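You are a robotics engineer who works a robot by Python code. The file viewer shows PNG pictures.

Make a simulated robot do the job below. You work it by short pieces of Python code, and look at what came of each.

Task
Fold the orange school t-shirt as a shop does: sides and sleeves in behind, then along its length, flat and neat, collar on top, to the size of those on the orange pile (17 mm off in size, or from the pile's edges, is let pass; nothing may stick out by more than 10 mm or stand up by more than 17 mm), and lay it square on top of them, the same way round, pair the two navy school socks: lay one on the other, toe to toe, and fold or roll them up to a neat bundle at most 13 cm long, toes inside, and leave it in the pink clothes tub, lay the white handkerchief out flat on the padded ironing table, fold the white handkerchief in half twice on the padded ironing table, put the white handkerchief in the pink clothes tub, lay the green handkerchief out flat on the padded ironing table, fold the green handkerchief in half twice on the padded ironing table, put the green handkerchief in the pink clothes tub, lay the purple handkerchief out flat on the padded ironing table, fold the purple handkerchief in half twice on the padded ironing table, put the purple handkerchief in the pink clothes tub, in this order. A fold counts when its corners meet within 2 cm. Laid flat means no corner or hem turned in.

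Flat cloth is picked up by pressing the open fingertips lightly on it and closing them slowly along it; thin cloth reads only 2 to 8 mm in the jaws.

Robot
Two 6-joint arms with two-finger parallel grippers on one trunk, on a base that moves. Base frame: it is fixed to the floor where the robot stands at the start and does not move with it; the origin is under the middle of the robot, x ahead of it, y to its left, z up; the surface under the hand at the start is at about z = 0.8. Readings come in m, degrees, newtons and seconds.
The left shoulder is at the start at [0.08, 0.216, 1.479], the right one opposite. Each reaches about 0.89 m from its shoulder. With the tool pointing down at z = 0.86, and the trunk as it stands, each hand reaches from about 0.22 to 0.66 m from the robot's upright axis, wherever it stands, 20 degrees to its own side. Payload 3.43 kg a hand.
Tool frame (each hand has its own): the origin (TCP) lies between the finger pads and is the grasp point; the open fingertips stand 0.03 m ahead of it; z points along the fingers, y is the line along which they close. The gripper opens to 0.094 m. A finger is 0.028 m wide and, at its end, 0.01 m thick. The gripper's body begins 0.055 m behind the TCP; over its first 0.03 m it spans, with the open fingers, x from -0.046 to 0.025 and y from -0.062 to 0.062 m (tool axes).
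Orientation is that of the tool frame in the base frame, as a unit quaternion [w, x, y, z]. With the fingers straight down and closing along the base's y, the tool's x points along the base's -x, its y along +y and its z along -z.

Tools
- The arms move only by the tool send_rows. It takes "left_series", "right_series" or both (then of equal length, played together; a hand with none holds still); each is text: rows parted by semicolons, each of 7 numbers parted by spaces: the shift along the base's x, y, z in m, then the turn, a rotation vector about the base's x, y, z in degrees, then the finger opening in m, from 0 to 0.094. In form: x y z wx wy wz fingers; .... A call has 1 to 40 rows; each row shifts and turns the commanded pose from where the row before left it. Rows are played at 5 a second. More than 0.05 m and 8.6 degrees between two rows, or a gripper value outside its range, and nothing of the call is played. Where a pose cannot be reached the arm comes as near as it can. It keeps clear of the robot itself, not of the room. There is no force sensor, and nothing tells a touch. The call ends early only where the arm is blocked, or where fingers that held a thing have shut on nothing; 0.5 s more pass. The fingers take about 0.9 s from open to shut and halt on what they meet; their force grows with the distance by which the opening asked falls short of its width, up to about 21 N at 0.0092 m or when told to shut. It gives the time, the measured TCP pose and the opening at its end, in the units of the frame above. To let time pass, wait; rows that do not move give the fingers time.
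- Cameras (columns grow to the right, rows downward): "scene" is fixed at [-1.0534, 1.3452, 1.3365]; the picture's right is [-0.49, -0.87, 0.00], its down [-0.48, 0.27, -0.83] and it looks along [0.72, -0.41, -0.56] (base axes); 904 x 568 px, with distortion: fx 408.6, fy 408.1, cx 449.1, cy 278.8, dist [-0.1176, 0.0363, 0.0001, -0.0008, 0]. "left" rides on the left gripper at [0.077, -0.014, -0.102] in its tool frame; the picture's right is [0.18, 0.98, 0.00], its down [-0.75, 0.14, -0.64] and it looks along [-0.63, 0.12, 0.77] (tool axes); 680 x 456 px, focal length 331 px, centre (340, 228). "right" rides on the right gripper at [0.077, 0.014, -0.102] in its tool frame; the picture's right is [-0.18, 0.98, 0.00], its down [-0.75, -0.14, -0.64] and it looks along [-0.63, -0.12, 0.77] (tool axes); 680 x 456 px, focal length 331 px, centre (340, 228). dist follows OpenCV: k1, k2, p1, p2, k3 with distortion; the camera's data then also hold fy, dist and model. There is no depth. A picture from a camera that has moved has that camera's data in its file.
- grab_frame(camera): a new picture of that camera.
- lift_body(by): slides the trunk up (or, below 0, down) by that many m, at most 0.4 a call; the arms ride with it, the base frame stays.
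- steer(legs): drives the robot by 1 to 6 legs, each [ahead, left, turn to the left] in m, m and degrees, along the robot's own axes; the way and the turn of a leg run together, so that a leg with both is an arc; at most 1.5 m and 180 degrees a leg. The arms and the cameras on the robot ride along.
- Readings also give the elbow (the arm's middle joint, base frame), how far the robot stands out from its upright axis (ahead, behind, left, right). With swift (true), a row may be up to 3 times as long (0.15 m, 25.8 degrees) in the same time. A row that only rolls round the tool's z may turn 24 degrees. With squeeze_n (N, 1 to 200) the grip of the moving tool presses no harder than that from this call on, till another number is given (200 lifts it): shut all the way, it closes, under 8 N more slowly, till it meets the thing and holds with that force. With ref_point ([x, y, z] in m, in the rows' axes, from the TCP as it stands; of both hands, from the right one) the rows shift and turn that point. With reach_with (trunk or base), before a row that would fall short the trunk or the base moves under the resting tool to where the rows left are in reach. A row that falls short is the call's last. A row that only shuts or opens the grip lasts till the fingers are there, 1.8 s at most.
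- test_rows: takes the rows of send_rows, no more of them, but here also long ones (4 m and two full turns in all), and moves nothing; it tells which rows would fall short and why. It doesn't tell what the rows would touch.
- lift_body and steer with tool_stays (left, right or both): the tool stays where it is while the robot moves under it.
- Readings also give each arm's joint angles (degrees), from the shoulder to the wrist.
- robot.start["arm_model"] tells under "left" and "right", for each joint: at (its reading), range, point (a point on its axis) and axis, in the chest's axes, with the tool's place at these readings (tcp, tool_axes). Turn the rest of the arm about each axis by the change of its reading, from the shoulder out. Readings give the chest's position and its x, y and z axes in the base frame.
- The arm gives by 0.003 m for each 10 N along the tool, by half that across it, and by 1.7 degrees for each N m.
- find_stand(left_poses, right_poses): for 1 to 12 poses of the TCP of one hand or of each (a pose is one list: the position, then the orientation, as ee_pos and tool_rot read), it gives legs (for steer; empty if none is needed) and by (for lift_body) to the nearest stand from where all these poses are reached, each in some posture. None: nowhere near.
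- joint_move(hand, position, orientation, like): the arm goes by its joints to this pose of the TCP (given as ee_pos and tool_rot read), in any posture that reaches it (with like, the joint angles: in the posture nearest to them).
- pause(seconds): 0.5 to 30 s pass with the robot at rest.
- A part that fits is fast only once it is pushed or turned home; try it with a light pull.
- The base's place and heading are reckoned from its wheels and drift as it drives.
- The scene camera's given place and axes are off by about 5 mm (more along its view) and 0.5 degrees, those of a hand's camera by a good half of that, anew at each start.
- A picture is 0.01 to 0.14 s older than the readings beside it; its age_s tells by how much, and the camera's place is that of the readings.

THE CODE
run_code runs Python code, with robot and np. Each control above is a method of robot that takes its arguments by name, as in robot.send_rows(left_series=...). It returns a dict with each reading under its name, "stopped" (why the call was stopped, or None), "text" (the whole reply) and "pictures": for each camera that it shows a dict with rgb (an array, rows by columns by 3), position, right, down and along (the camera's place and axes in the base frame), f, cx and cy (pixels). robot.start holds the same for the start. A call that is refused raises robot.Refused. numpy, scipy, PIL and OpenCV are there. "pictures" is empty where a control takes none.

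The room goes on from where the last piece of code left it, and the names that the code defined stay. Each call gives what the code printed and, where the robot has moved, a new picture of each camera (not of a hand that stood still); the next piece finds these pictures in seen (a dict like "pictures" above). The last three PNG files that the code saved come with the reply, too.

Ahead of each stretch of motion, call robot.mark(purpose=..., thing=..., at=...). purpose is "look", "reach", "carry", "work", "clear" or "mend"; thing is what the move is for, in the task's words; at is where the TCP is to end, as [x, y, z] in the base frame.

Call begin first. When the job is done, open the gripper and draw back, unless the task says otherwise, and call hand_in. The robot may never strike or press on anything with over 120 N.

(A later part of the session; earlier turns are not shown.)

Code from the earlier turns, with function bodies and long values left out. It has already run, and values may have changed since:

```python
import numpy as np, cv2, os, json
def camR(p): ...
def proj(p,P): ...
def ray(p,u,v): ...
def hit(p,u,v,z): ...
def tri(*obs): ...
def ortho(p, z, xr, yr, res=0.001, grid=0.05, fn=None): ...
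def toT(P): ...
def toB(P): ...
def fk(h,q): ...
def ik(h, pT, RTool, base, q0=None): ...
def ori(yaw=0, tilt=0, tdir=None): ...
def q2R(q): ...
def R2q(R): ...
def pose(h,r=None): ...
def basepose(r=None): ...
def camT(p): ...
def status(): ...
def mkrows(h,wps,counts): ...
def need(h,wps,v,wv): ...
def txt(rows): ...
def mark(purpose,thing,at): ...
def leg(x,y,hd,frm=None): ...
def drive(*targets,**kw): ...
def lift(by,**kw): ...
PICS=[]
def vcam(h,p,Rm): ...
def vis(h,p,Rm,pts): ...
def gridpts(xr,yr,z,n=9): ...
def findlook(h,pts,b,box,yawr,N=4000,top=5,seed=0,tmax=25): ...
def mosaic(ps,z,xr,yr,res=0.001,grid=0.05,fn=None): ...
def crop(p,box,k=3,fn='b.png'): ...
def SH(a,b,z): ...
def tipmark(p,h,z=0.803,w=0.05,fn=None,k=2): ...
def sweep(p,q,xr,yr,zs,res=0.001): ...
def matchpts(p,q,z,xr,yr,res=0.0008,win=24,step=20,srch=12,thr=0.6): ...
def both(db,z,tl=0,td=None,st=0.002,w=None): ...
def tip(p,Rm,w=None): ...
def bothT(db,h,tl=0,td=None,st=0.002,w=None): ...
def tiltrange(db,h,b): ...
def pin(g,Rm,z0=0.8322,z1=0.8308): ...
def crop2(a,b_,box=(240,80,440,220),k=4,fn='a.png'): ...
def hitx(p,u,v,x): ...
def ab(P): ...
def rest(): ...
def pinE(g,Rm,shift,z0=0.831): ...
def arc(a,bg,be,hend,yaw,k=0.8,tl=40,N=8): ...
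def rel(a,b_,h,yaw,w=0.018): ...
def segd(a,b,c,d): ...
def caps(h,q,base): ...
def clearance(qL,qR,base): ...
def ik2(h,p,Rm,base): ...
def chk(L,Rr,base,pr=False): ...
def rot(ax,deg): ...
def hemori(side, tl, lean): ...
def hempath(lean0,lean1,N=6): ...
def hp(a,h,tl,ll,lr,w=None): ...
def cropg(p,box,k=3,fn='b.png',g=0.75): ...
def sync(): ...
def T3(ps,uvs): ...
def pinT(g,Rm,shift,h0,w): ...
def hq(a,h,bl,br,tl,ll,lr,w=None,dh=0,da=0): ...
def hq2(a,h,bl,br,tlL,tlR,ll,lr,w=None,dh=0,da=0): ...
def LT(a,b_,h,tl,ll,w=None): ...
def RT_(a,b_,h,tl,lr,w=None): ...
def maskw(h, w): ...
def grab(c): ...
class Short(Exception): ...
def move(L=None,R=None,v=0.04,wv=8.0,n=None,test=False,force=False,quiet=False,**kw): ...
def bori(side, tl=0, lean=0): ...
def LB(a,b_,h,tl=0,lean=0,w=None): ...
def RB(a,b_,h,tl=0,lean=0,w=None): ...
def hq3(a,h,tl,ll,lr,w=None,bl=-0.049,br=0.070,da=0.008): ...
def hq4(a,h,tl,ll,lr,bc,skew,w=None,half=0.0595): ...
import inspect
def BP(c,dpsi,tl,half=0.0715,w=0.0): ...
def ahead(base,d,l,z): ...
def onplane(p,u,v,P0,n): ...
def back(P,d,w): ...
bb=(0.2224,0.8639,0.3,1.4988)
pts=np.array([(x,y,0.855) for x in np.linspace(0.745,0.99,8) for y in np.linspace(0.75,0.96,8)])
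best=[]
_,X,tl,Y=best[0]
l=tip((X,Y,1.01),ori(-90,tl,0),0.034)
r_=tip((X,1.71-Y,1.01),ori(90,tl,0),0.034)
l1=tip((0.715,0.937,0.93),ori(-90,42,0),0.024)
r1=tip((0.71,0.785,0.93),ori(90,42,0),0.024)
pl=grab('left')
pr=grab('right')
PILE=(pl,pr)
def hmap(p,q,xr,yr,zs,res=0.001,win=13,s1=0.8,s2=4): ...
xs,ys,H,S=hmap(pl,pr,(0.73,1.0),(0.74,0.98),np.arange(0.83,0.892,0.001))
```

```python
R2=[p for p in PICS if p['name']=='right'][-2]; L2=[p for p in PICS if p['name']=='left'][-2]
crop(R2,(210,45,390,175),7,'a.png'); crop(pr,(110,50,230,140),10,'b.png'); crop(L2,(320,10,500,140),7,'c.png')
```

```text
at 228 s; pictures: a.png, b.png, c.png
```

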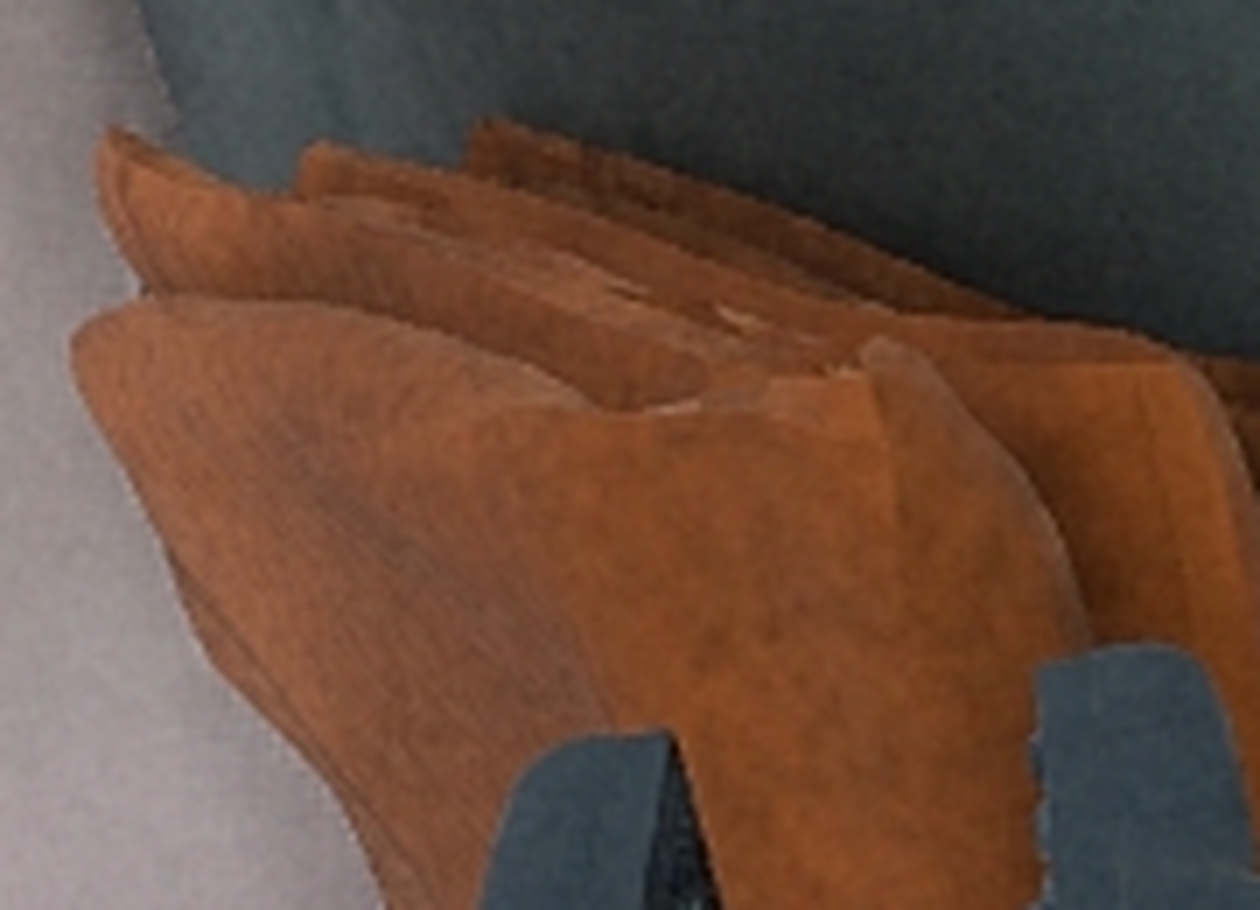

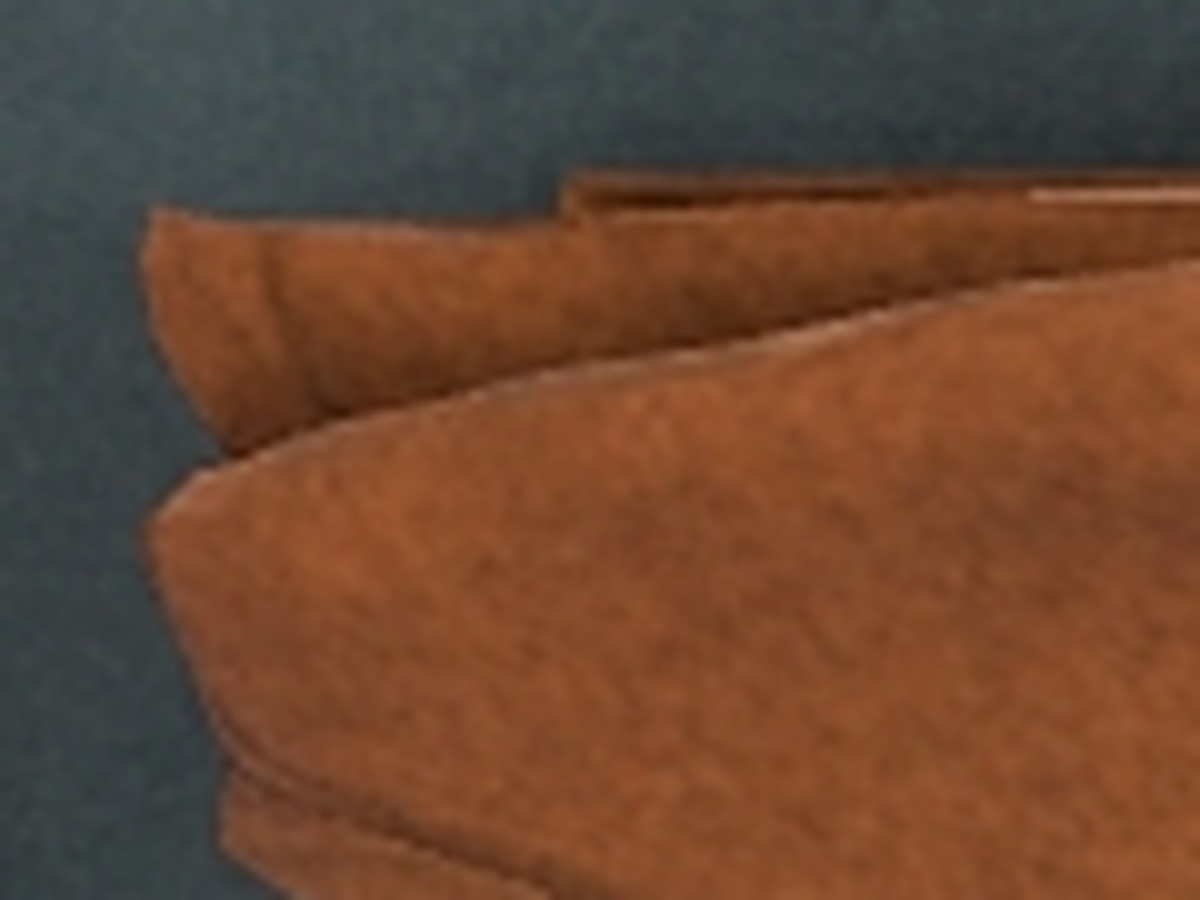

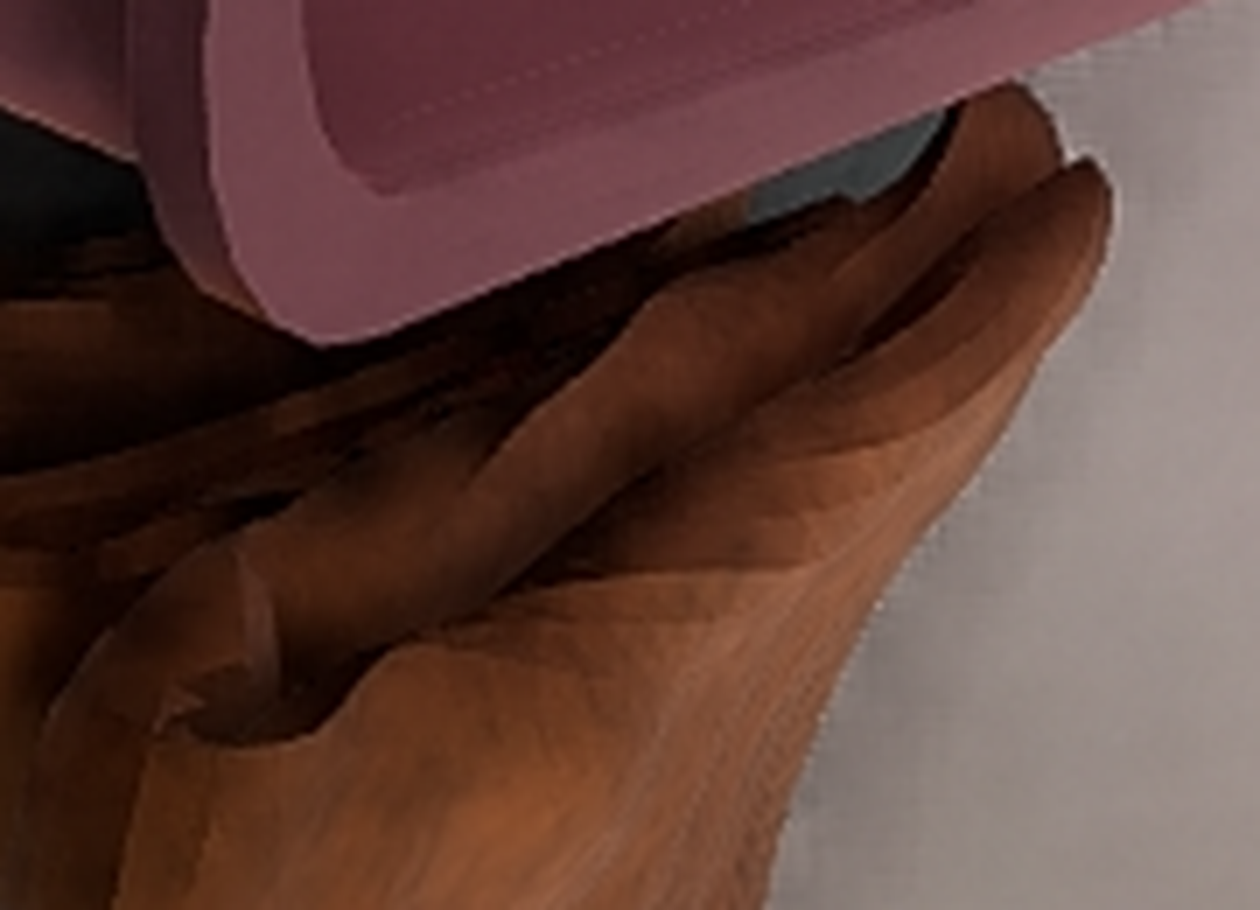

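```python
a=lambda u,v:(R2,210+u/7,45+v/7); b=lambda u,v:(pr,110+u/10,50+v/10)
print('hem corner',tri(a(112,128),b(155,207)))
print('shoulder',tri(a(75,345),b(148,530)))
print('pile hem corner',tri(a(315,143),b(575,175)))
print('neck',tri(a(213,662),b(222,838)))
print('near right peak',tri(a(875,340),(pr,110+848/4,40+75/4)))
# outlines
for nm,pp,z in (('chest right',[(pr,110+u/4,40+v/4) for u,v in ((85,228),(200,197),(400,155),(600,137),(750,120),(840,85))],0.853),
               ('hem right',[(pr,110+u/4,40+v/4) for u,v in ((65,125),(150,128),(240,125),(400,120),(600,122))],0.842),
               ('chest left',[(pl,300+u/4,20+v/4) for u,v in ((260,150),(340,178),(450,200),(600,213),(800,222),(950,228),(1030,240))],0.853),
               ('hem left',[(pl,300+u/4,20+v/4) for u,v in ((290,127),(400,140),(600,170),(800,205),(900,207),(985,198),(1050,222),(1083,280),(1075,350),(1040,405))],0.843),
               ('fold',[(pl,300+u/4,20+v/4) for u,v in ((255,150),(200,300),(140,480),(95,680),(82,800))],0.853)):
    print(nm,[tuple(hit(*q,z)[:2].round(3).tolist()) for q in pp])
c=lambda u,v:(L2,320+u/7,10+v/7)
print('lump',tri(c(1010,82),(pl,300+1040/4,20+215/4)), 'L shoulder',tri(c(1085,157),(pl,300+1040/4,20+238/4)))
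```

```text
hem corner (array([0.9489, 0.7498, 0.8497]), [array([-0.1, -0.6]), array([0.3, 0.5])])
shoulder (array([0.9566, 0.7739, 0.8631]), [array([-0.1, -0.5]), array([0.3, 0.4])])
pile hem corner (array([0.9152, 0.7556, 0.8357]), [array([-0.1, -0.5]), array([0.2, 0.5])])
neck (array([0.9754, 0.8155, 0.8564]), [array([-2.9, -8.9]), array([6. , 8.4])])
near right peak (array([0.7602, 0.7649, 0.8554]), [array([-0. , -0.2]), array([0. , 0.1])])
chest right [(0.956, 0.772), (0.92, 0.769), (0.866, 0.767), (0.818, 0.769), (0.784, 0.771), (0.763, 0.767)]
hem right [(0.956, 0.751), (0.933, 0.755), (0.91, 0.758), (0.869, 0.762), (0.822, 0.769)]
chest left [(0.766, 0.946), (0.784, 0.944), (0.809, 0.943), (0.844, 0.945), (0.893, 0.949), (0.931, 0.953), (0.954, 0.953)]
hem left [(0.774, 0.95), (0.799, 0.95), (0.846, 0.951), (0.898, 0.951), (0.924, 0.954), (0.945, 0.959), (0.966, 0.956), (0.985, 0.945), (0.995, 0.928), (0.995, 0.913)]
fold [(0.765, 0.946), (0.76, 0.916), (0.754, 0.873), (0.752, 0.816), (0.754, 0.776)]
lump (array([0.9623, 0.957 , 0.8426]), [array([ 0.1, -0.2]), array([-0. ,  0.1])]) L shoulder (array([0.9516, 0.955 , 0.8575]), [array([ 0. , -0.1]), array([-0. ,  0.1])])
at 228 s; pictures: none, as the robot has not moved
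```

```python
def PU(x,y,z,tl=20,ln=15,w=0.0):
    Rm=rot(np.array([1.0,0,0]),ln)@ori(90,tl,0)   # tips lean toward +Y
    return tip((x,y,z),Rm,w)
print(PU(0,0,0)[1][:,2])
for cz in (1.42,1.39,1.37):
    print(cz,chk([tip((0.72,0.93,1.01-1.4988+cz),ori(-90,10,0))]*3,[PU(0.94,0.722,0.86),PU(0.94,0.722,0.838),PU(0.94,0.765,0.845)],(0.2224,0.8639,0.3,cz),pr=True))
```

```text
[ 0.342   0.2432 -0.9077]
[ -22.   10.    0.  103.   -4. -104.  -70.] [ -1.  37.   0.  46.  15. -62. -90.] (0, 0, 182)
[ -22.   10.    0.  103.   -4. -104.  -70.] [ -1.  39.   0.  38.  16. -57. -92.] (0, 0, 182)
[ -22.   10.    0.  103.   -4. -104.  -70.] [ -6.  39.   0.  39.  14. -57. -87.] (0, 0, 148)
1.42 [(0, 0, 182), (0, 0, 182), (0, 0, 148)]
[ -22.   10.    0.  103.   -4. -104.  -70.] [ -1.  35.   0.  54.  14. -69. -89.] (0, 0, 180)
[ -22.   10.    0.  103.   -4. -104.  -70.] [ -1.  36.   0.  48.  15. -64. -90.] (0, 0, 182)
[ -22.   10.    0.  103.   -4. -104.  -70.] [ -6.  37.   0.  49.  13. -64. -85.] (0, 0, 151)
1.39 [(0, 0, 180), (0, 0, 182), (0, 0, 151)]
[ -22.   10.    0.  103.   -4. -104.  -70.] [ -1.  35.   0.  58.  14. -72. -88.] (0, 0, 175)
[ -22.   10.    0.  103.   -4. -104.  -70.] [ -1.  35.   0.  53.  15. -68. -89.] (0, 0, 180)
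[ -22.   10.    0.  103.   -4. -104.  -70.] [ -6.  36.   0.  54.  13. -68. -84.] (0, 0, 144)
1.37 [(0, 0, 175), (0, 0, 180), (0, 0, 144)]
at 228 s; pictures: none, as the robot has not moved
```

```python
mark('reach','orange school t-shirt',(0.933,0.719,0.867))
lift(-0.09)
move(R=[PU(0.86,0.728,0.915,13,8,0.01),PU(0.935,0.722,0.875,15,15),PU(0.94,0.725,0.839,15,15)],v=0.035)
pr=grab('right'); pl=grab('left')
crop(pr,(200,60,460,260),4,'a.png')
```

```text
left [0.7152 0.9312 0.9504] z-axis [ 0.176  0.002 -0.984] yaw -90.2 w 0.0346 q [-22.2, 10.3, 0.0, 103.3, -3.9, -104.2, -69.7]
right [0.7156 0.7809 0.951 ] z-axis [ 0.177 -0.002 -0.984] yaw 90.0 w 0.0342 q [-18.8, 8.8, 0.0, 105.4, -3.6, -104.6, -72.0]
base [0.2227 0.8651 0.3    1.4086] t 230.0 stopped None
right tip [0.9399 0.7252 0.8378] err mm [ 0.   0.1 -1.2] deg 0.3 w 0.0000 t 232.5
at 233 s; pictures: scene, right, left, a.png
```

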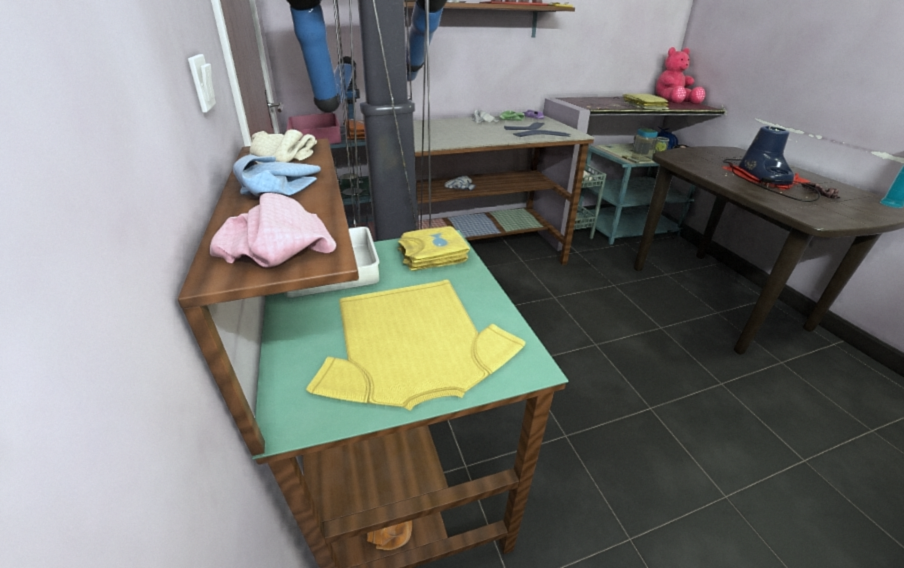

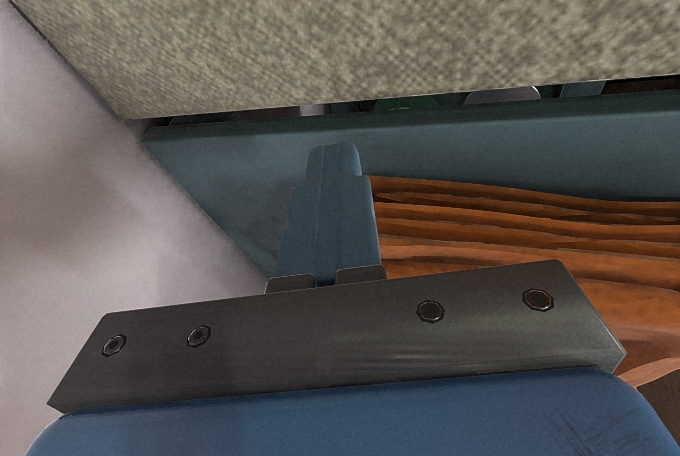

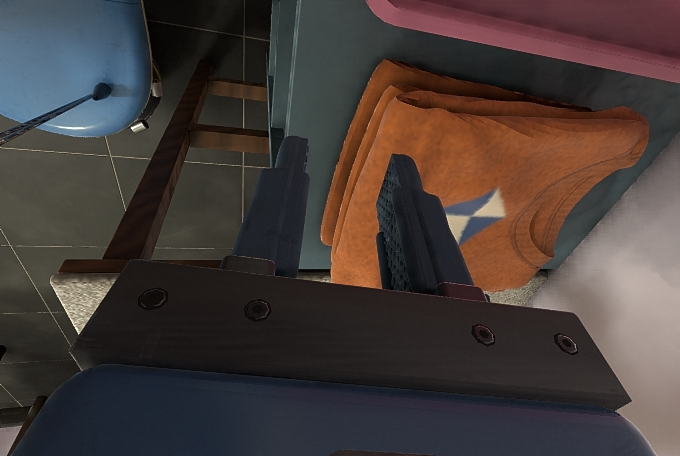

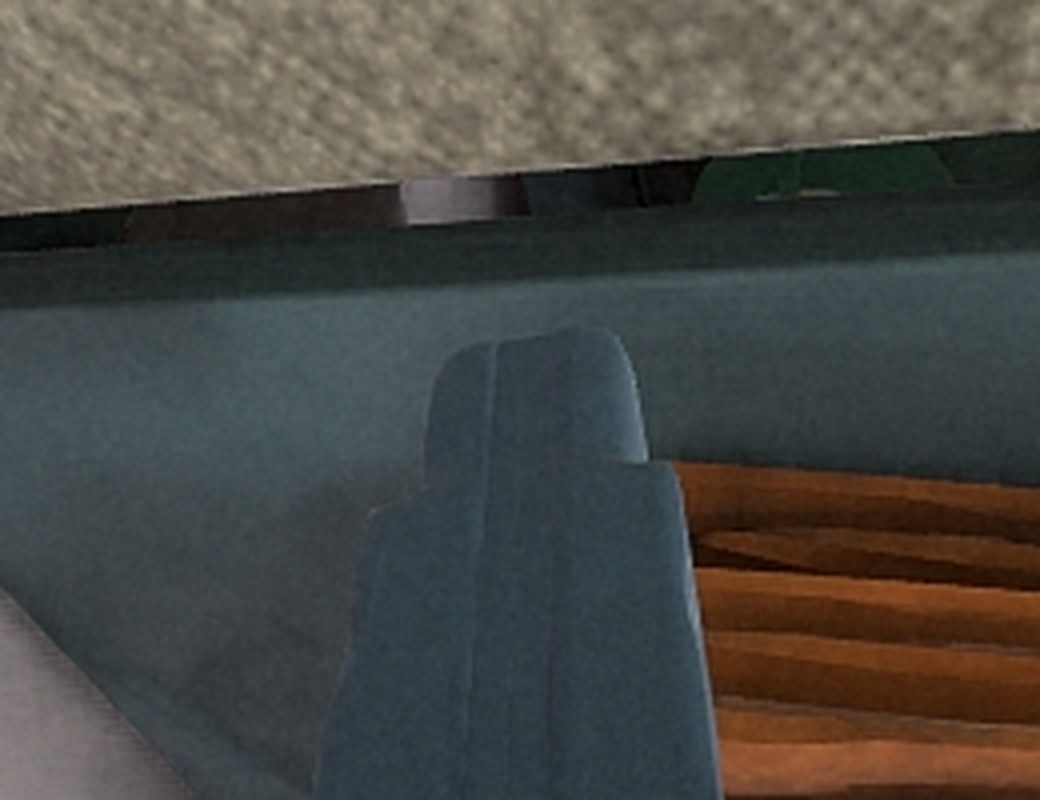

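```python
mark('work','orange school t-shirt',(0.933,0.757,0.874))
move(R=[PU(0.94,0.740,0.840,15,15),PU(0.94,0.765,0.846,15,15)],n=[2,5])
pl=grab('left'); crop(pl,(450,90,670,310),4,'b.png')
mark('clear','orange school t-shirt',(0.84,0.74,0.98))
move(R=[PU(0.94,0.745,0.85,15,15),PU(0.91,0.735,0.90,14,10),PU(0.84,0.765,0.95,12,0,0.034)],v=0.03)
pr=grab('right'); pl2=grab('left')
mosaic([pr],0.85,(0.70,1.03),(0.70,1.02),res=0.0004,fn='c.png');
```

```text
right tip [0.9395 0.7652 0.8446] err mm [-0.4  0.3 -1.4] deg 0.3 w 0.0000 t 234.5
right tip [0.8387 0.7657 0.9487] err mm [-1.3  0.6 -1.3] deg 0.2 w 0.0341 t 236.3
at 236 s; pictures: scene, right, b.png, c.png
```

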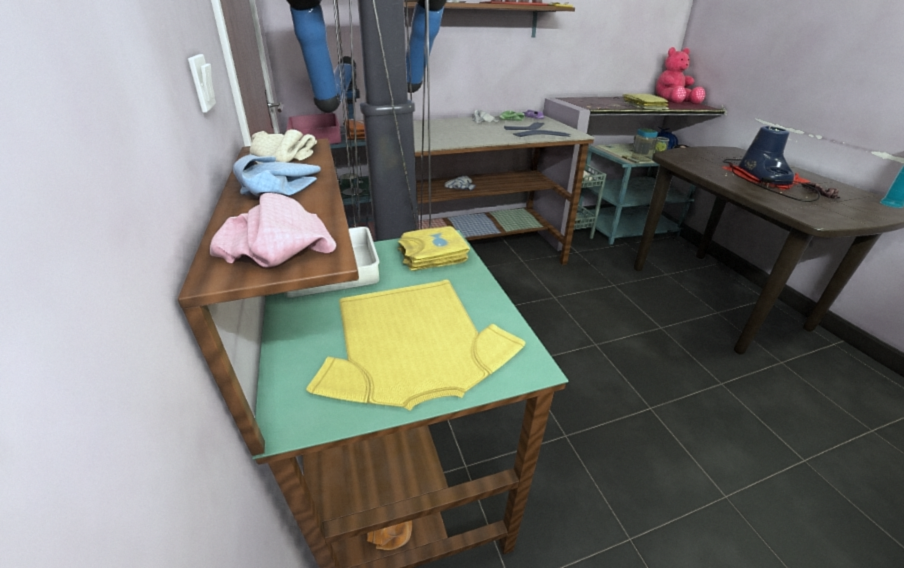

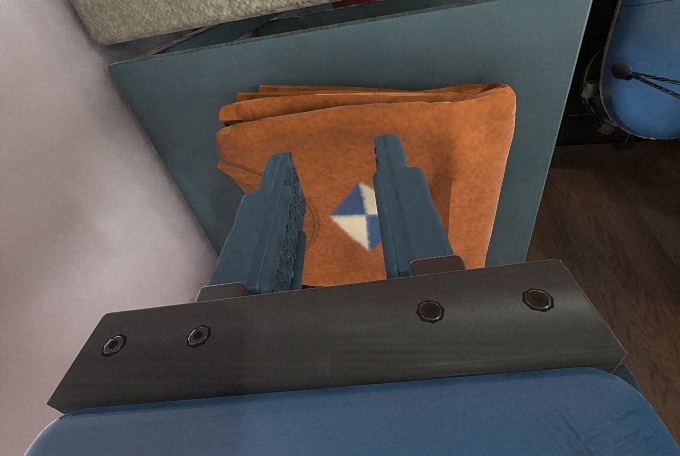

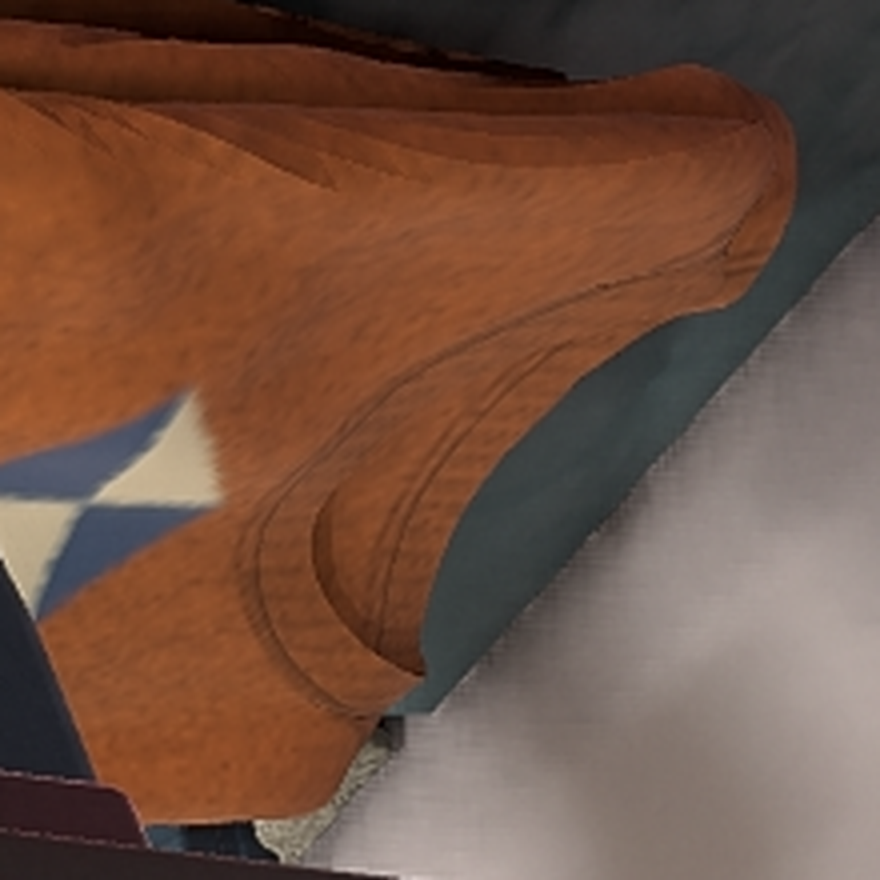

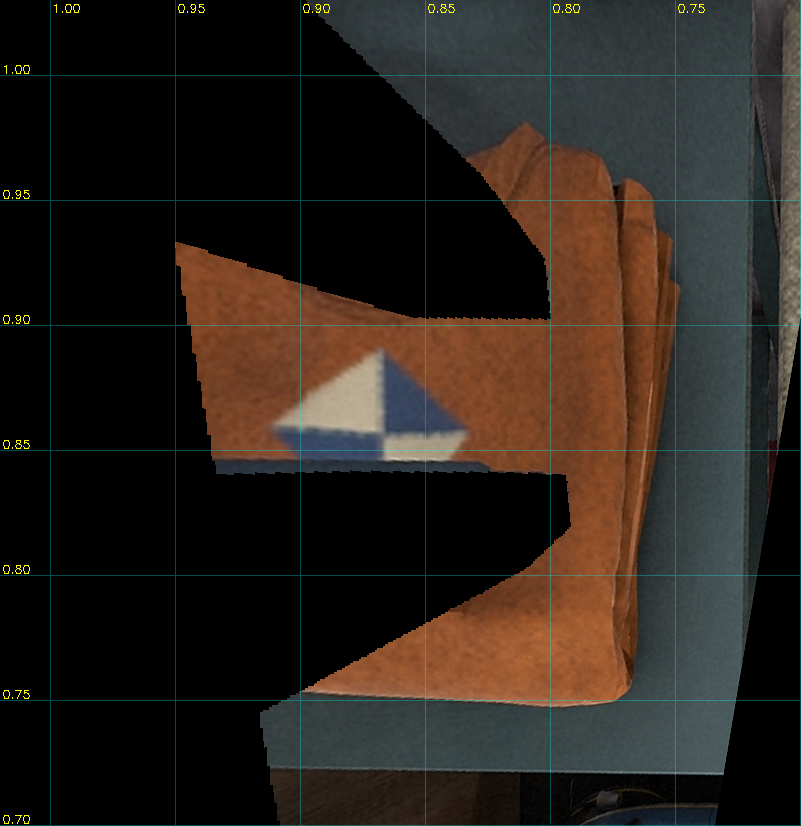

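```python
crop(pr,(205,70,345,175),9,'a.png')
Ls=[p for p in PICS if p['name']=='left']
crop2(Ls[-3],Ls[-1],(500,90,670,310),4,'b.png')
```

```text
at 236 s; pictures: a.png, b.png
```

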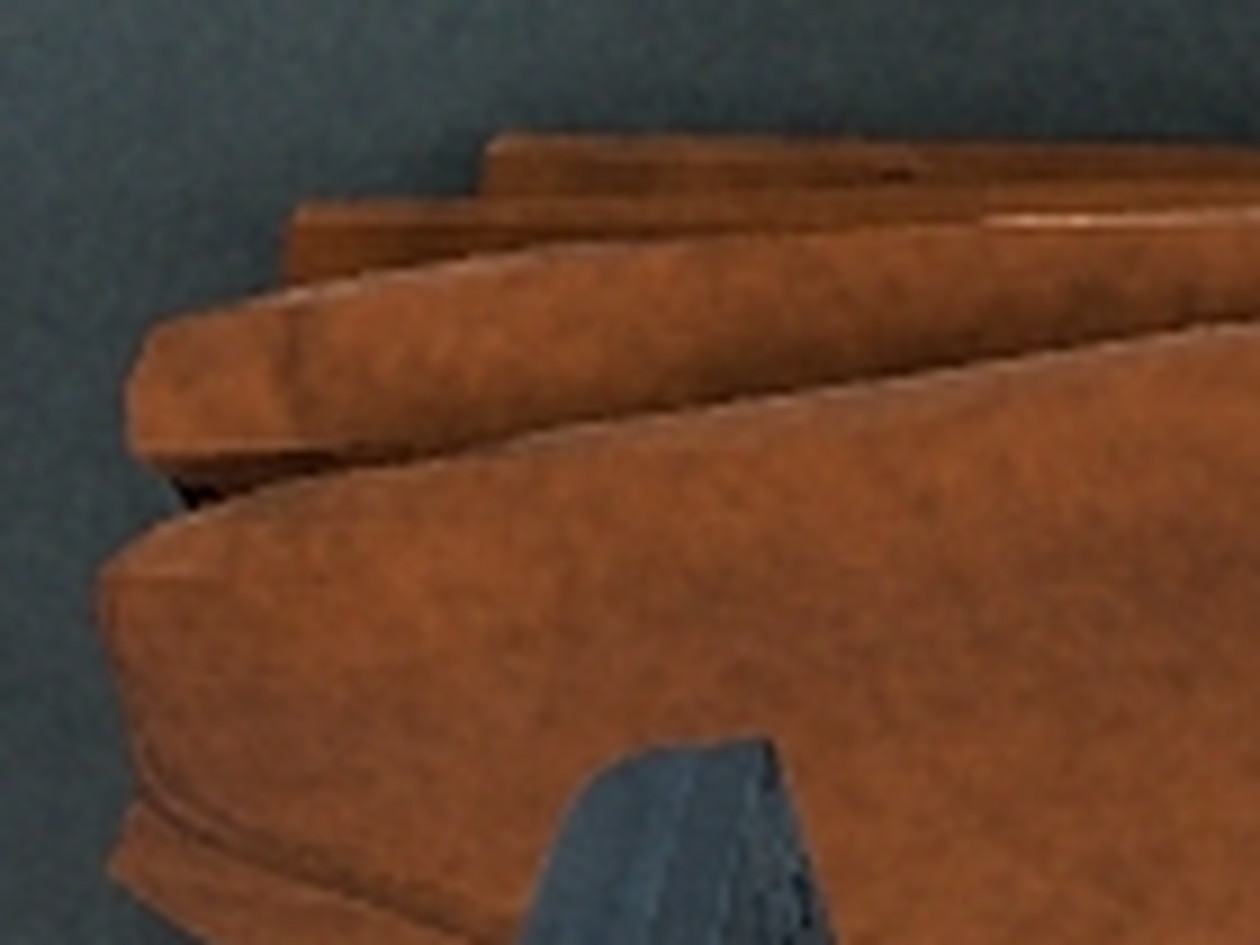

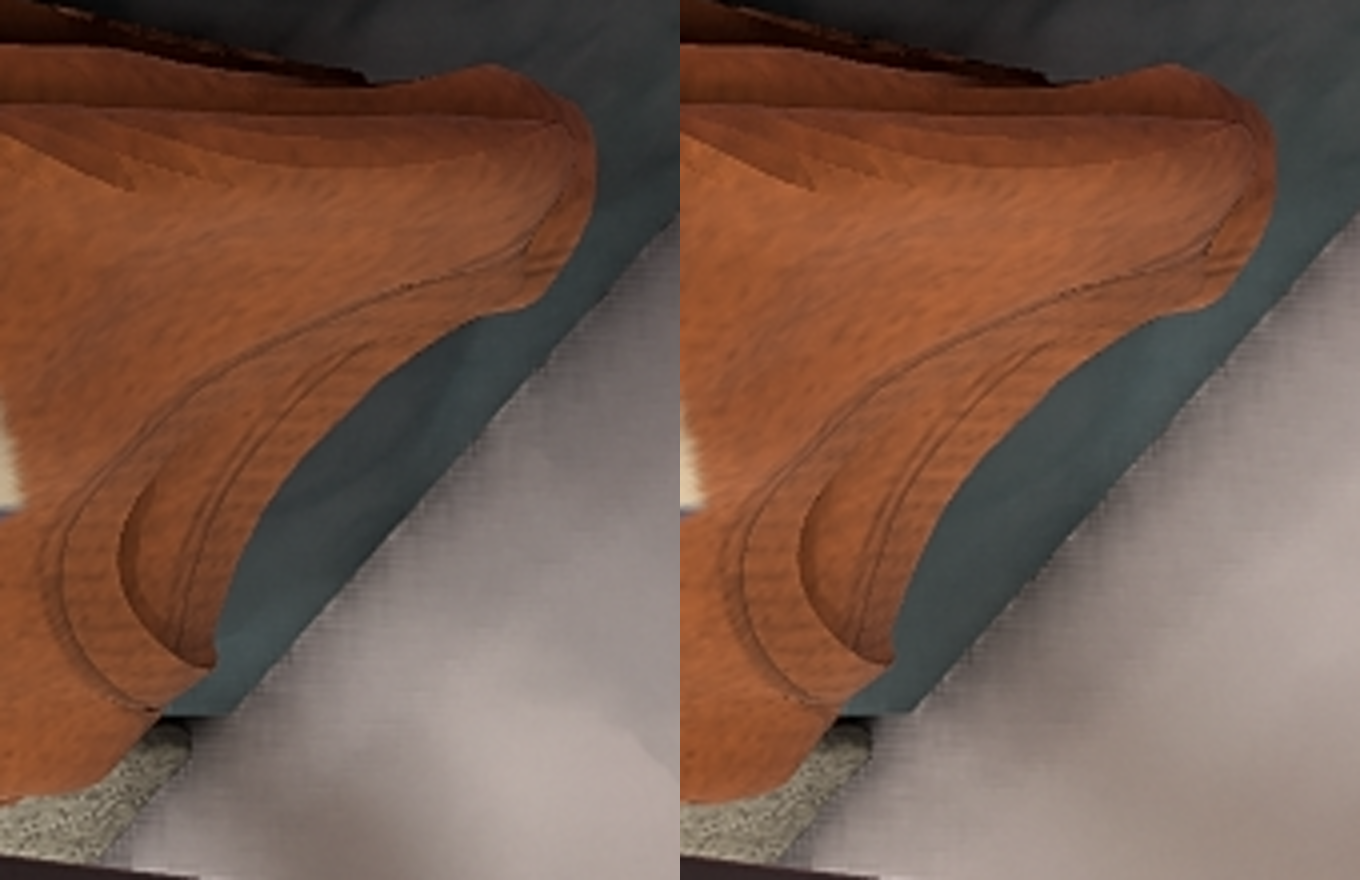

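```python
q=lambda u,v:(pr,205+u/9,70+v/9)
for z in (0.84,0.845,0.85): print('hem',z,[tuple(hit(*q(u,v),z)[:2].round(4).tolist()) for u,v in ((150,335),(290,290),(550,245),(900,225),(1200,220))])
for z in (0.853,0.858,0.863): print('chest',z,[tuple(hit(*q(u,v),z)[:2].round(4).tolist()) for u,v in ((100,572),(250,490),(550,425),(900,372),(1200,322))])
print('pile shoulder',hit(*q(298,205),0.828),'pile hem',hit(*q(495,135),0.82))
print(tri(q(495,135),(PILE[1],110+57.5,50+17.5)))
print('chest edge',[tuple(hit(pr,u,v,0.855)[:2].round(4).tolist()) for u,v in ((350,105),(400,103),(440,102),(470,98),(490,90),(503,84))])
```

```text
hem 0.84 [(0.959, 0.7635), (0.9439, 0.7612), (0.9188, 0.7603), (0.888, 0.7624), (0.8632, 0.7649)]
hem 0.845 [(0.9555, 0.7618), (0.9408, 0.7596), (0.9161, 0.7588), (0.886, 0.7608), (0.8617, 0.7633)]
hem 0.85 [(0.9521, 0.7602), (0.9377, 0.7581), (0.9135, 0.7572), (0.8841, 0.7592), (0.8603, 0.7616)]
chest 0.853 [(0.9646, 0.779), (0.9467, 0.7731), (0.9172, 0.7705), (0.886, 0.7694), (0.861, 0.7682)]
chest 0.858 [(0.9608, 0.7769), (0.9433, 0.7712), (0.9145, 0.7686), (0.884, 0.7676), (0.8596, 0.7664)]
chest 0.863 [(0.957, 0.7748), (0.94, 0.7693), (0.9117, 0.7667), (0.882, 0.7657), (0.8581, 0.7646)]
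pile shoulder [0.9475 0.7579 0.828 ] pile hem [0.9309 0.7566 0.82  ]
(array([0.9386, 0.7605, 0.8054]), [array([-0. , -0.1]), array([0. , 0.1])])
chest edge [(0.8523, 0.7679), (0.819, 0.7703), (0.794, 0.7726), (0.7762, 0.7721), (0.7651, 0.7686), (0.7582, 0.7659)]
at 236 s; pictures: none, as the robot has not moved
```

```python
def SP(x,y,z,hd=75,tl=62,w=0.04):
    # (x,y): middle of the leading (inner) tip edge of the lower finger; z: lowest (outer) tip edge
    Rm=ori(hd-90,tl,hd); ylow=Rm[:,1]*(-1 if Rm[2,1]>0 else 1)
    c=np.array([x,y,z-0.010*ylow[2]])-ylow*w/2
    return tip(c,Rm,w)
S=[SP(0.925,0.72,0.87),SP(0.928,0.738,0.837),SP(0.928,0.786,0.837)]
print(S[1][0],S[1][1].round(2))
for cz in (1.36,1.335,1.32):
    print(cz,chk([tip((0.70,0.95,0.93),ori(-90,10,0))]*3,S,(0.2224,0.8639,0.3,cz),pr=True))
print(chk([tip((0.70,0.95,1.005),ori(-90,10,0))],[SP(0.925,0.72,0.945)],(0.2224,0.8639,0.3,1.4086),pr=True))
print(robot.start['arm_model']['right']['joints'] if 'joints' in robot.start['arm_model']['right'] else robot.start['arm_model']['right'].keys())
```

```text
[0.9236 0.7215 0.8776] [[-0.97  0.12  0.23]
 [ 0.26  0.45  0.85]
 [ 0.    0.88 -0.47]]
[ -20.   10.    0.  115.   -4. -115.  -72.] [ 12.  49.   0.  22.  64. -78. -16.] (1, 0, 272)
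[ -20.   10.    0.  115.   -4. -115.  -72.] [ 10.  51.   0.  12.  66. -71. -22.] (1, 10, 257)
[ -20.   10.    0.  115.   -4. -115.  -72.] [  5.  50.   0.  12.  68. -68. -21.] (1, 7, 218)
1.36 [(1, 0, 272), (1, 10, 257), (1, 7, 218)]
[ -20.   10.    0.  119.   -4. -115.  -72.] [ 12.  44.   0.  36.  63. -83.  -7.] (13, 0, 273)
[ -20.   10.    0.  119.   -4. -115.  -72.] [ 10.  52.   0.  12.  66. -74. -21.] (13, 1, 264)
[ -20.   10.    0.  119.   -4. -115.  -72.] [  6.  46.   0.  25.  66. -73. -13.] (13, 0, 224)
1.335 [(13, 0, 273), (13, 1, 264), (13, 0, 224)]
[ -20.   10.    0.  121.   -4. -115.  -72.] [ 12.  42.   0.  42.  62. -84.  -4.] (21, 0, 273)
[ -20.   10.    0.  121.   -4. -115.  -72.] [ 10.  46.   0.  28.  64. -78. -12.] (21, 0, 266)
[ -20.   10.    0.  121.   -4. -115.  -72.] [  6.  43.   0.  34.  64. -76.  -7.] (21, 0, 225)
1.32 [(21, 0, 273), (21, 0, 266), (21, 0, 225)]
[ -20.   10.    0.  119.   -4. -115.  -72.] [ 12.  43.   0.  37.  63. -83.  -7.] (14, 0, 273)
[(14, 0, 273)]
dict_keys(['at', 'range', 'point', 'axis', 'slides', 'tcp', 'tool_axes'])
at 236 s; pictures: none, as the robot has not moved
```

```python
mark('mend','orange school t-shirt',SP(0.928,0.74,0.837,73)[0])
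move(L=[tip((0.72,0.945,0.995),ori(-90,24,0),0.034)],R=[SP(0.922,0.728,0.927,73)],wv=8.4)
lift(-0.08)
move(R=[SP(0.928,0.740,0.837,73)],n=[2])
pr=grab('right'); crop(pr,(170,20,510,280),3,'a.png')
```

```text
left tip [0.7198 0.9441 0.9941] err mm [-0.1 -0.8 -0.9] deg 0.3 w 0.0346 t 239.9
right tip [0.9246 0.7367 0.9518] err mm [-0.3 -0.3 -1.8] deg 0.3 w 0.0402 t 239.9
left [0.7077 0.9444 0.9426] z-axis [ 0.404 -0.003 -0.915] yaw -89.9 w 0.0346 q [-23.3, 5.7, 0.0, 120.5, -9.2, -103.7, -71.0]
right [0.9168 0.7116 0.8864] z-axis [ 0.259  0.845 -0.467] yaw -17.1 w 0.0402 q [11.8, 40.9, 0.0, 38.0, 63.3, -79.7, -7.2]
base [0.2227 0.865  0.3    1.3292] t 241.5 stopped None
right tip [0.9307 0.7487 0.8634] err mm [-0.2 -0.3 -0.2] deg 0.3 w 0.0402 t 242.5
at 242 s; pictures: scene, right, left, a.png
```

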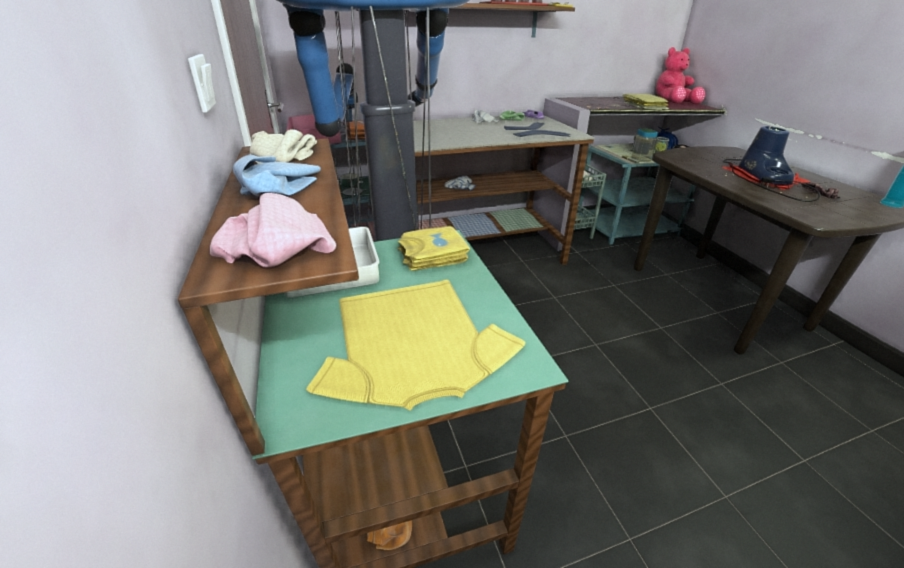

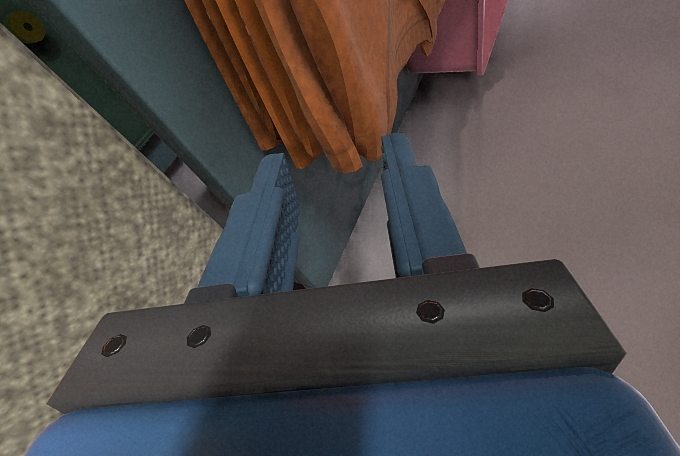

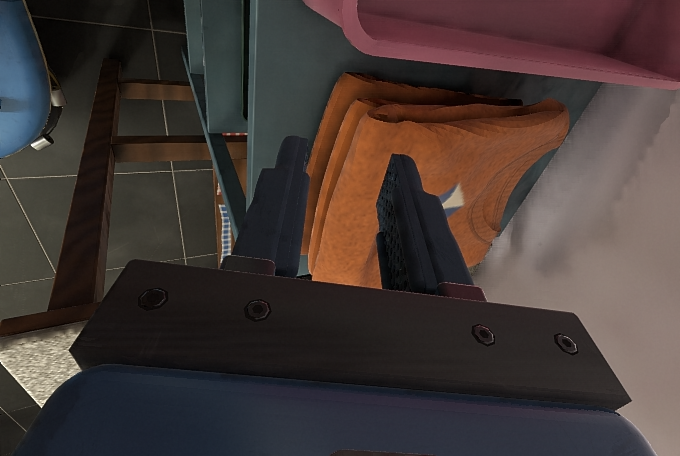

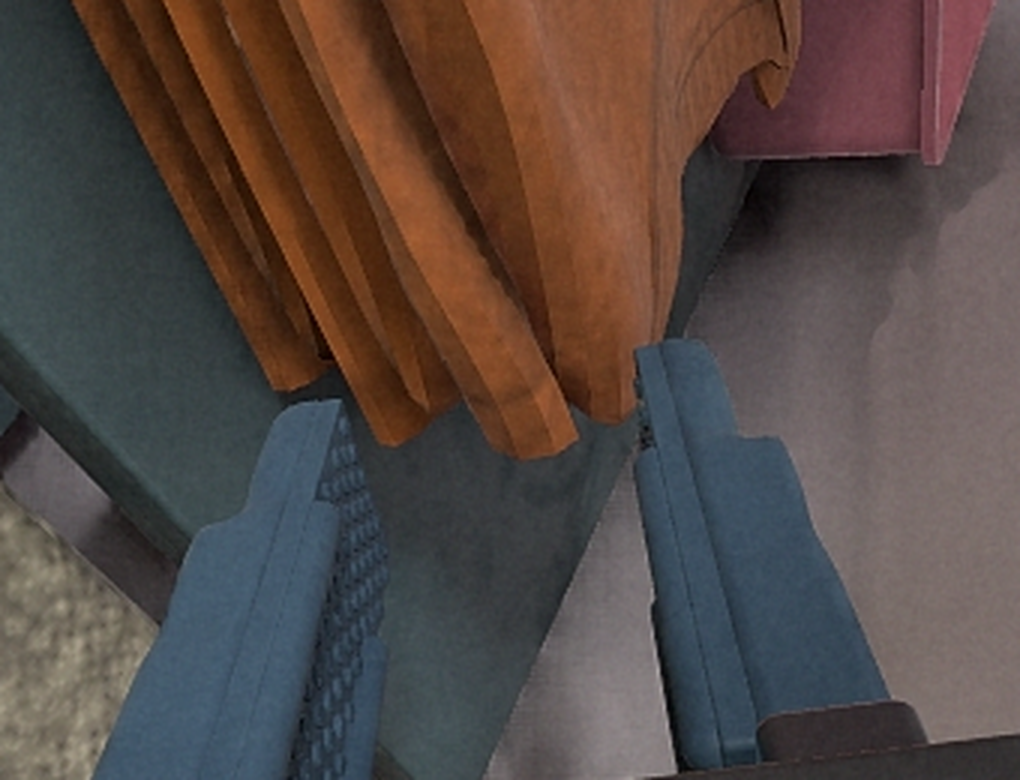

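```python
pr0=[p for p in PICS if p['name']=='right'][-2]
q=lambda u,v:(pr0,205+u/9,70+v/9); s=lambda u,v:(pr,170+u/3,20+v/3)
print('hem corner low',tri(q(150,335),s(498,450)),tri(q(150,335),s(525,460)))
print('hem corner top',tri(q(132,450),s(578,438)))
print('shoulder',tri(q(100,572),s(622,425)),tri(q(100,572),s(635,410)))
print('pile shoulder',tri(q(298,205),s(385,445)))
def aty(u,v,Y): return onplane(*s(u,v),np.array([0,Y,0]),np.array([0,1.0,0]))
print('hem apex line',[aty(u,v,0.759).round(4) for u,v in ((505,410),(440,320),(380,210),(335,100))])
print('hem low edge',[aty(u,v,0.761).round(4) for u,v in ((470,410),(420,330),(375,220))])
print('hem top edge',[aty(u,v,0.768).round(4) for u,v in ((565,400),(500,290),(440,170))])
print('chest apex',[aty(u,v,0.77).round(4) for u,v in ((552,360),(535,250),(510,110))])
```

```text
hem corner low (array([0.9511, 0.7628, 0.8473]), [array([4.2, 1.8]), array([1.4, 5.7])]) (array([0.9468, 0.7596, 0.8553]), [array([2.4, 1.1]), array([0.7, 3.4])])
hem corner top (array([0.9476, 0.7661, 0.8627]), [array([2.6, 1.1]), array([0.7, 3.6])])
shoulder (array([0.9526, 0.7743, 0.8666]), [array([2.4, 1. ]), array([0.6, 3.3])]) (array([0.9485, 0.773 , 0.8708]), [array([3.9, 1.5]), array([1.1, 5.4])])
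pile shoulder (array([0.9475, 0.7597, 0.8252]), [array([2.4, 1.1]), array([0.9, 3.4])])
hem apex line [array([0.9312, 0.759 , 0.8568]), array([0.9128, 0.759 , 0.8525]), array([0.894 , 0.759 , 0.8513]), array([0.8787, 0.759 , 0.8525])]
hem low edge [array([0.9342, 0.761 , 0.8481]), array([0.9169, 0.761 , 0.846 ]), array([0.897 , 0.761 , 0.8478])]
hem top edge [array([0.9378, 0.768 , 0.8619]), array([0.9149, 0.768 , 0.8579]), array([0.8947, 0.768 , 0.856 ])]
chest apex [array([0.9308, 0.77  , 0.8608]), array([0.9093, 0.77  , 0.8649]), array([0.8883, 0.77  , 0.8683])]
at 242 s; pictures: none, as the robot has not moved
```

```python
def showh(p,q,xr=(0.73,1.0),yr=(0.74,0.98),thr=0.5,zs=np.arange(0.835,0.885,0.001),z0=833,**k):
    xs,ys,H,S=hmap(p,q,xr,yr,zs,**k)
    print('      '+' '.join('%4d'%round(y*1000) for y in ys[20:-15:12]))
    for i in range(15,len(xs)-15,12):
        print('%.3f'%xs[i],' '.join(('%4d'%round(H[i,j]*1000-z0) if S[i,j]>thr and zs[0]<H[i,j]<zs[-1] else '   .') for j in range(20,len(ys)-15,12)))
showh(PILE[1],pr0)
Ls=[p for p in PICS if p['name']=='left']
showh(PILE[0],pr0)
showh(PILE[0],Ls[-1])
```

```text
960  948  936  924  912  900  888  876  864  852  840  828  816  804  792  780  768  756
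0.985    .    .    .    .    .    .    .    .    .    .    .    .    .    .    .    .    .    .
0.973    .    .    .    .    .    .    .    .    .    .    .    .   26   28   28    .    .    .
0.961    .    .    .    .    .    .    .    .    .    .    .    .   27   30   32   34   34    .
0.949    .    .    .    .    .    .    .    .    .    .    .    .    .   35   36   36   37    .
0.937    .    .    .    .    .    .    .    .    .    .    .    .    .    .   40   39   40    .
0.925    .    .    .    .    .    .    .    .    .    .    .    .    .    .    .    .   43    .
0.913    .    .    .    .    .   14    .    .    .    .    .    .    .    .    .    .   43   50
0.901    .    .    .    .    .    .    .    .    .    .    .    .    .    .    .    .   39   43
0.889    .    .    .    .    .    .    .    .   27    .    .    .    .    .    .    .   38   38
0.877    .    .    .    .    .    .    .    .   30   31   29   31   32   33   34   36   36    3
0.865    .    .    .    .    .    .    .    .    .   33   29   30   32   34   35   38   35    8
0.853    .    .    .    .    .    .    .    .    .   35   29   30    .    .   36   39   37    4
0.841    .    .    .    .    .    .    .    .    .    .    .    .    .    .    .    .   40   16
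0.829    .    .    .    .    .    .    .    .    .    .    .    .    .    .    .    .   42   18
0.817    .    .    .    .    .    .    .    .    .    .    .    .    .    .    .    .   39   19
0.805    .    .    .    .    .    .    .    .    .    .    .    .    .    .    .    .   39   19
0.793    .    .    .    .    .    .    .    .    .    .    .    .    .    .    .   43    4    .
0.781    .    .    .    .    .    .    .    .    .    .    .    .    .    .   43   42   45   23
0.769    .    .    .    .    .    .    .    .    .    .    .    .   38   37   36   36   34   33
0.757    .    .    .    .    .    .    .   18   16   15   16   16   20   20   21   19   25   30
       960  948  936  924  912  900  888  876  864  852  840  828  816  804  792  780  768  756
0.985    .    .    .    .    .    .    .    .    .    .    .    6    .    .    .    .    .    .
0.973    .    .    .    .    .    .    .    .    .    .    .    .   22   21    .    .    .    .
0.961    .    .    .    .    .    .    .    .    .    .    .    .    .    .    .    .    .    .
0.949    .    .    .    .    .    .    .    .    .    .    .    .    .   26    .   27    .    .
0.937    .    .    .    .    .    .    .    .    .    .    .    .    .    .    .    .    .    .
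0.925    .    .    .    .    .    .    .    .    .    .    .    .    .    .    .    .    .    .
0.913    .   12   20    .    .    .    .    .    .    .    .    .    .    .    .    .    .    .
0.901    .   10    .    .    .   23    .    .    .    .    .    .    .    .    .    .    .    .
0.889    .    8    .    .    .    .   26   23   23    .    .   25    .    .    .    .    .    .
0.877    .    6    .    .    .   26   27   25   23   23    .    .    .    .    .    .    .    .
0.865    .    .    .    .    .   30   29   28   23   42    .    .    .    .    .    .    .    .
0.853    .    .    .    .    .    .   33   32   23    .    .    .    .    .    .    .    .    .
0.841    .    .    .    .    .    .    .    .    .    .    .    .    .    .    .    .    .    .
0.829    .    .    .    .    .    .    .    .    .    .    .    .    .    .    .    .    .    .
0.817    .    .    .    .    .    .    .    .    .    .    .    .    .    .    .    .    .    .
0.805    .    .    .    .    .    .    .    .    .    .    .    .    .    .    .    .    .    .
0.793    .    .    .    .    .    .    .    .    .    .    .    .    .    .   49    .    .    .
0.781    .    .    .    .    .    .    .    .    .    .    .    .    .   45    .   16    .    .
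0.769    .    .    .    .    .    .    .    .    .    .    .    .    .    .    .    .    .    .
0.757    .    .    .    .    .    .    .   12   12   14   15   16   18   21   28   28    .    .
       960  948  936  924  912  900  888  876  864  852  840  828  816  804  792  780  768  756
0.985    5    .   21   21   19   14   10    9    .    .   12    .    .    .    .    .    .   16
0.973   10    5   23   22   20   18   12   12   14   17   18   19   23    4    .    .    .    .
0.961   15   15   26   25   21   18   15   15   17   18   20   22   26    5    .    .    .    .
0.949   22   29   28   27   23   19   17   17   18   20   22   25   29    8    3   26   21    .
0.937   29   32   31   27   25    .   18   17   18   20   23   30   30   31   35   31    .    .
0.925   34   35   33   28   26   24    .   20   21   23   27   30   31   32   41    .    .    .
0.913    .   37   34   29   26   25   24   23   23   25   28   31   30   48    .    .    .    .
0.901    .   37   35   29   27   26   26   26   25   26   29   31    .    .    .    .    .    .
0.889    .   37   36   30   27   28   29   28   27   27   28    .    .    .    .    .    .    .
0.877    6   36   36   32   30   30   31   29   27   27   23    .    .    .    .    .    .    .
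0.865   15   18   37   34   33   33   34   30   27   27    .    .    .    .    .    .    .    .
0.853   22   28   37   35   35   35   34   30   28    .    .    .    .    .    .    .    .    .
0.841   33   29   37   35   35   35   34   32    .    .    .    .    .    .    .    .    .    .
0.829    .   29   38   38   35   33   36    .    .    .    .    .    .    .    .    .    .    .
0.817    .   29   40   38   35    .    .    .    .    .    .    .    .    .    .    .    .    .
0.805    .   33   36   35    .    .    .    .    .    .    .    .    .    .    .    .    .    .
0.793    .   33   31   21    .    .    .    .    .    .    .    .    .    .    .    .    .    .
0.781    .   29   31    .    .    .    .    .    .    .    .    .    .    .    .    .    .    .
0.769    .   32   29    .    .    .    .    .    .    .    .    .    .   31    .    .    .    .
0.757    .   46    .    .    .    4   37    3    .    .   32   33   26   17    3    .    .    .
at 242 s; pictures: none, as the robot has not moved
```

```python
move(R=[SP(0.928,0.754,0.845,73)],n=[3])
pr=grab('right'); crop(pr,(220,60,440,240),5,'a.png')
```

```text
right tip [0.9311 0.7633 0.8715] err mm [ 0.2  0.3 -0.1] deg 0.3 w 0.0402 t 243.4
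at 243 s; pictures: scene, right, a.png
```

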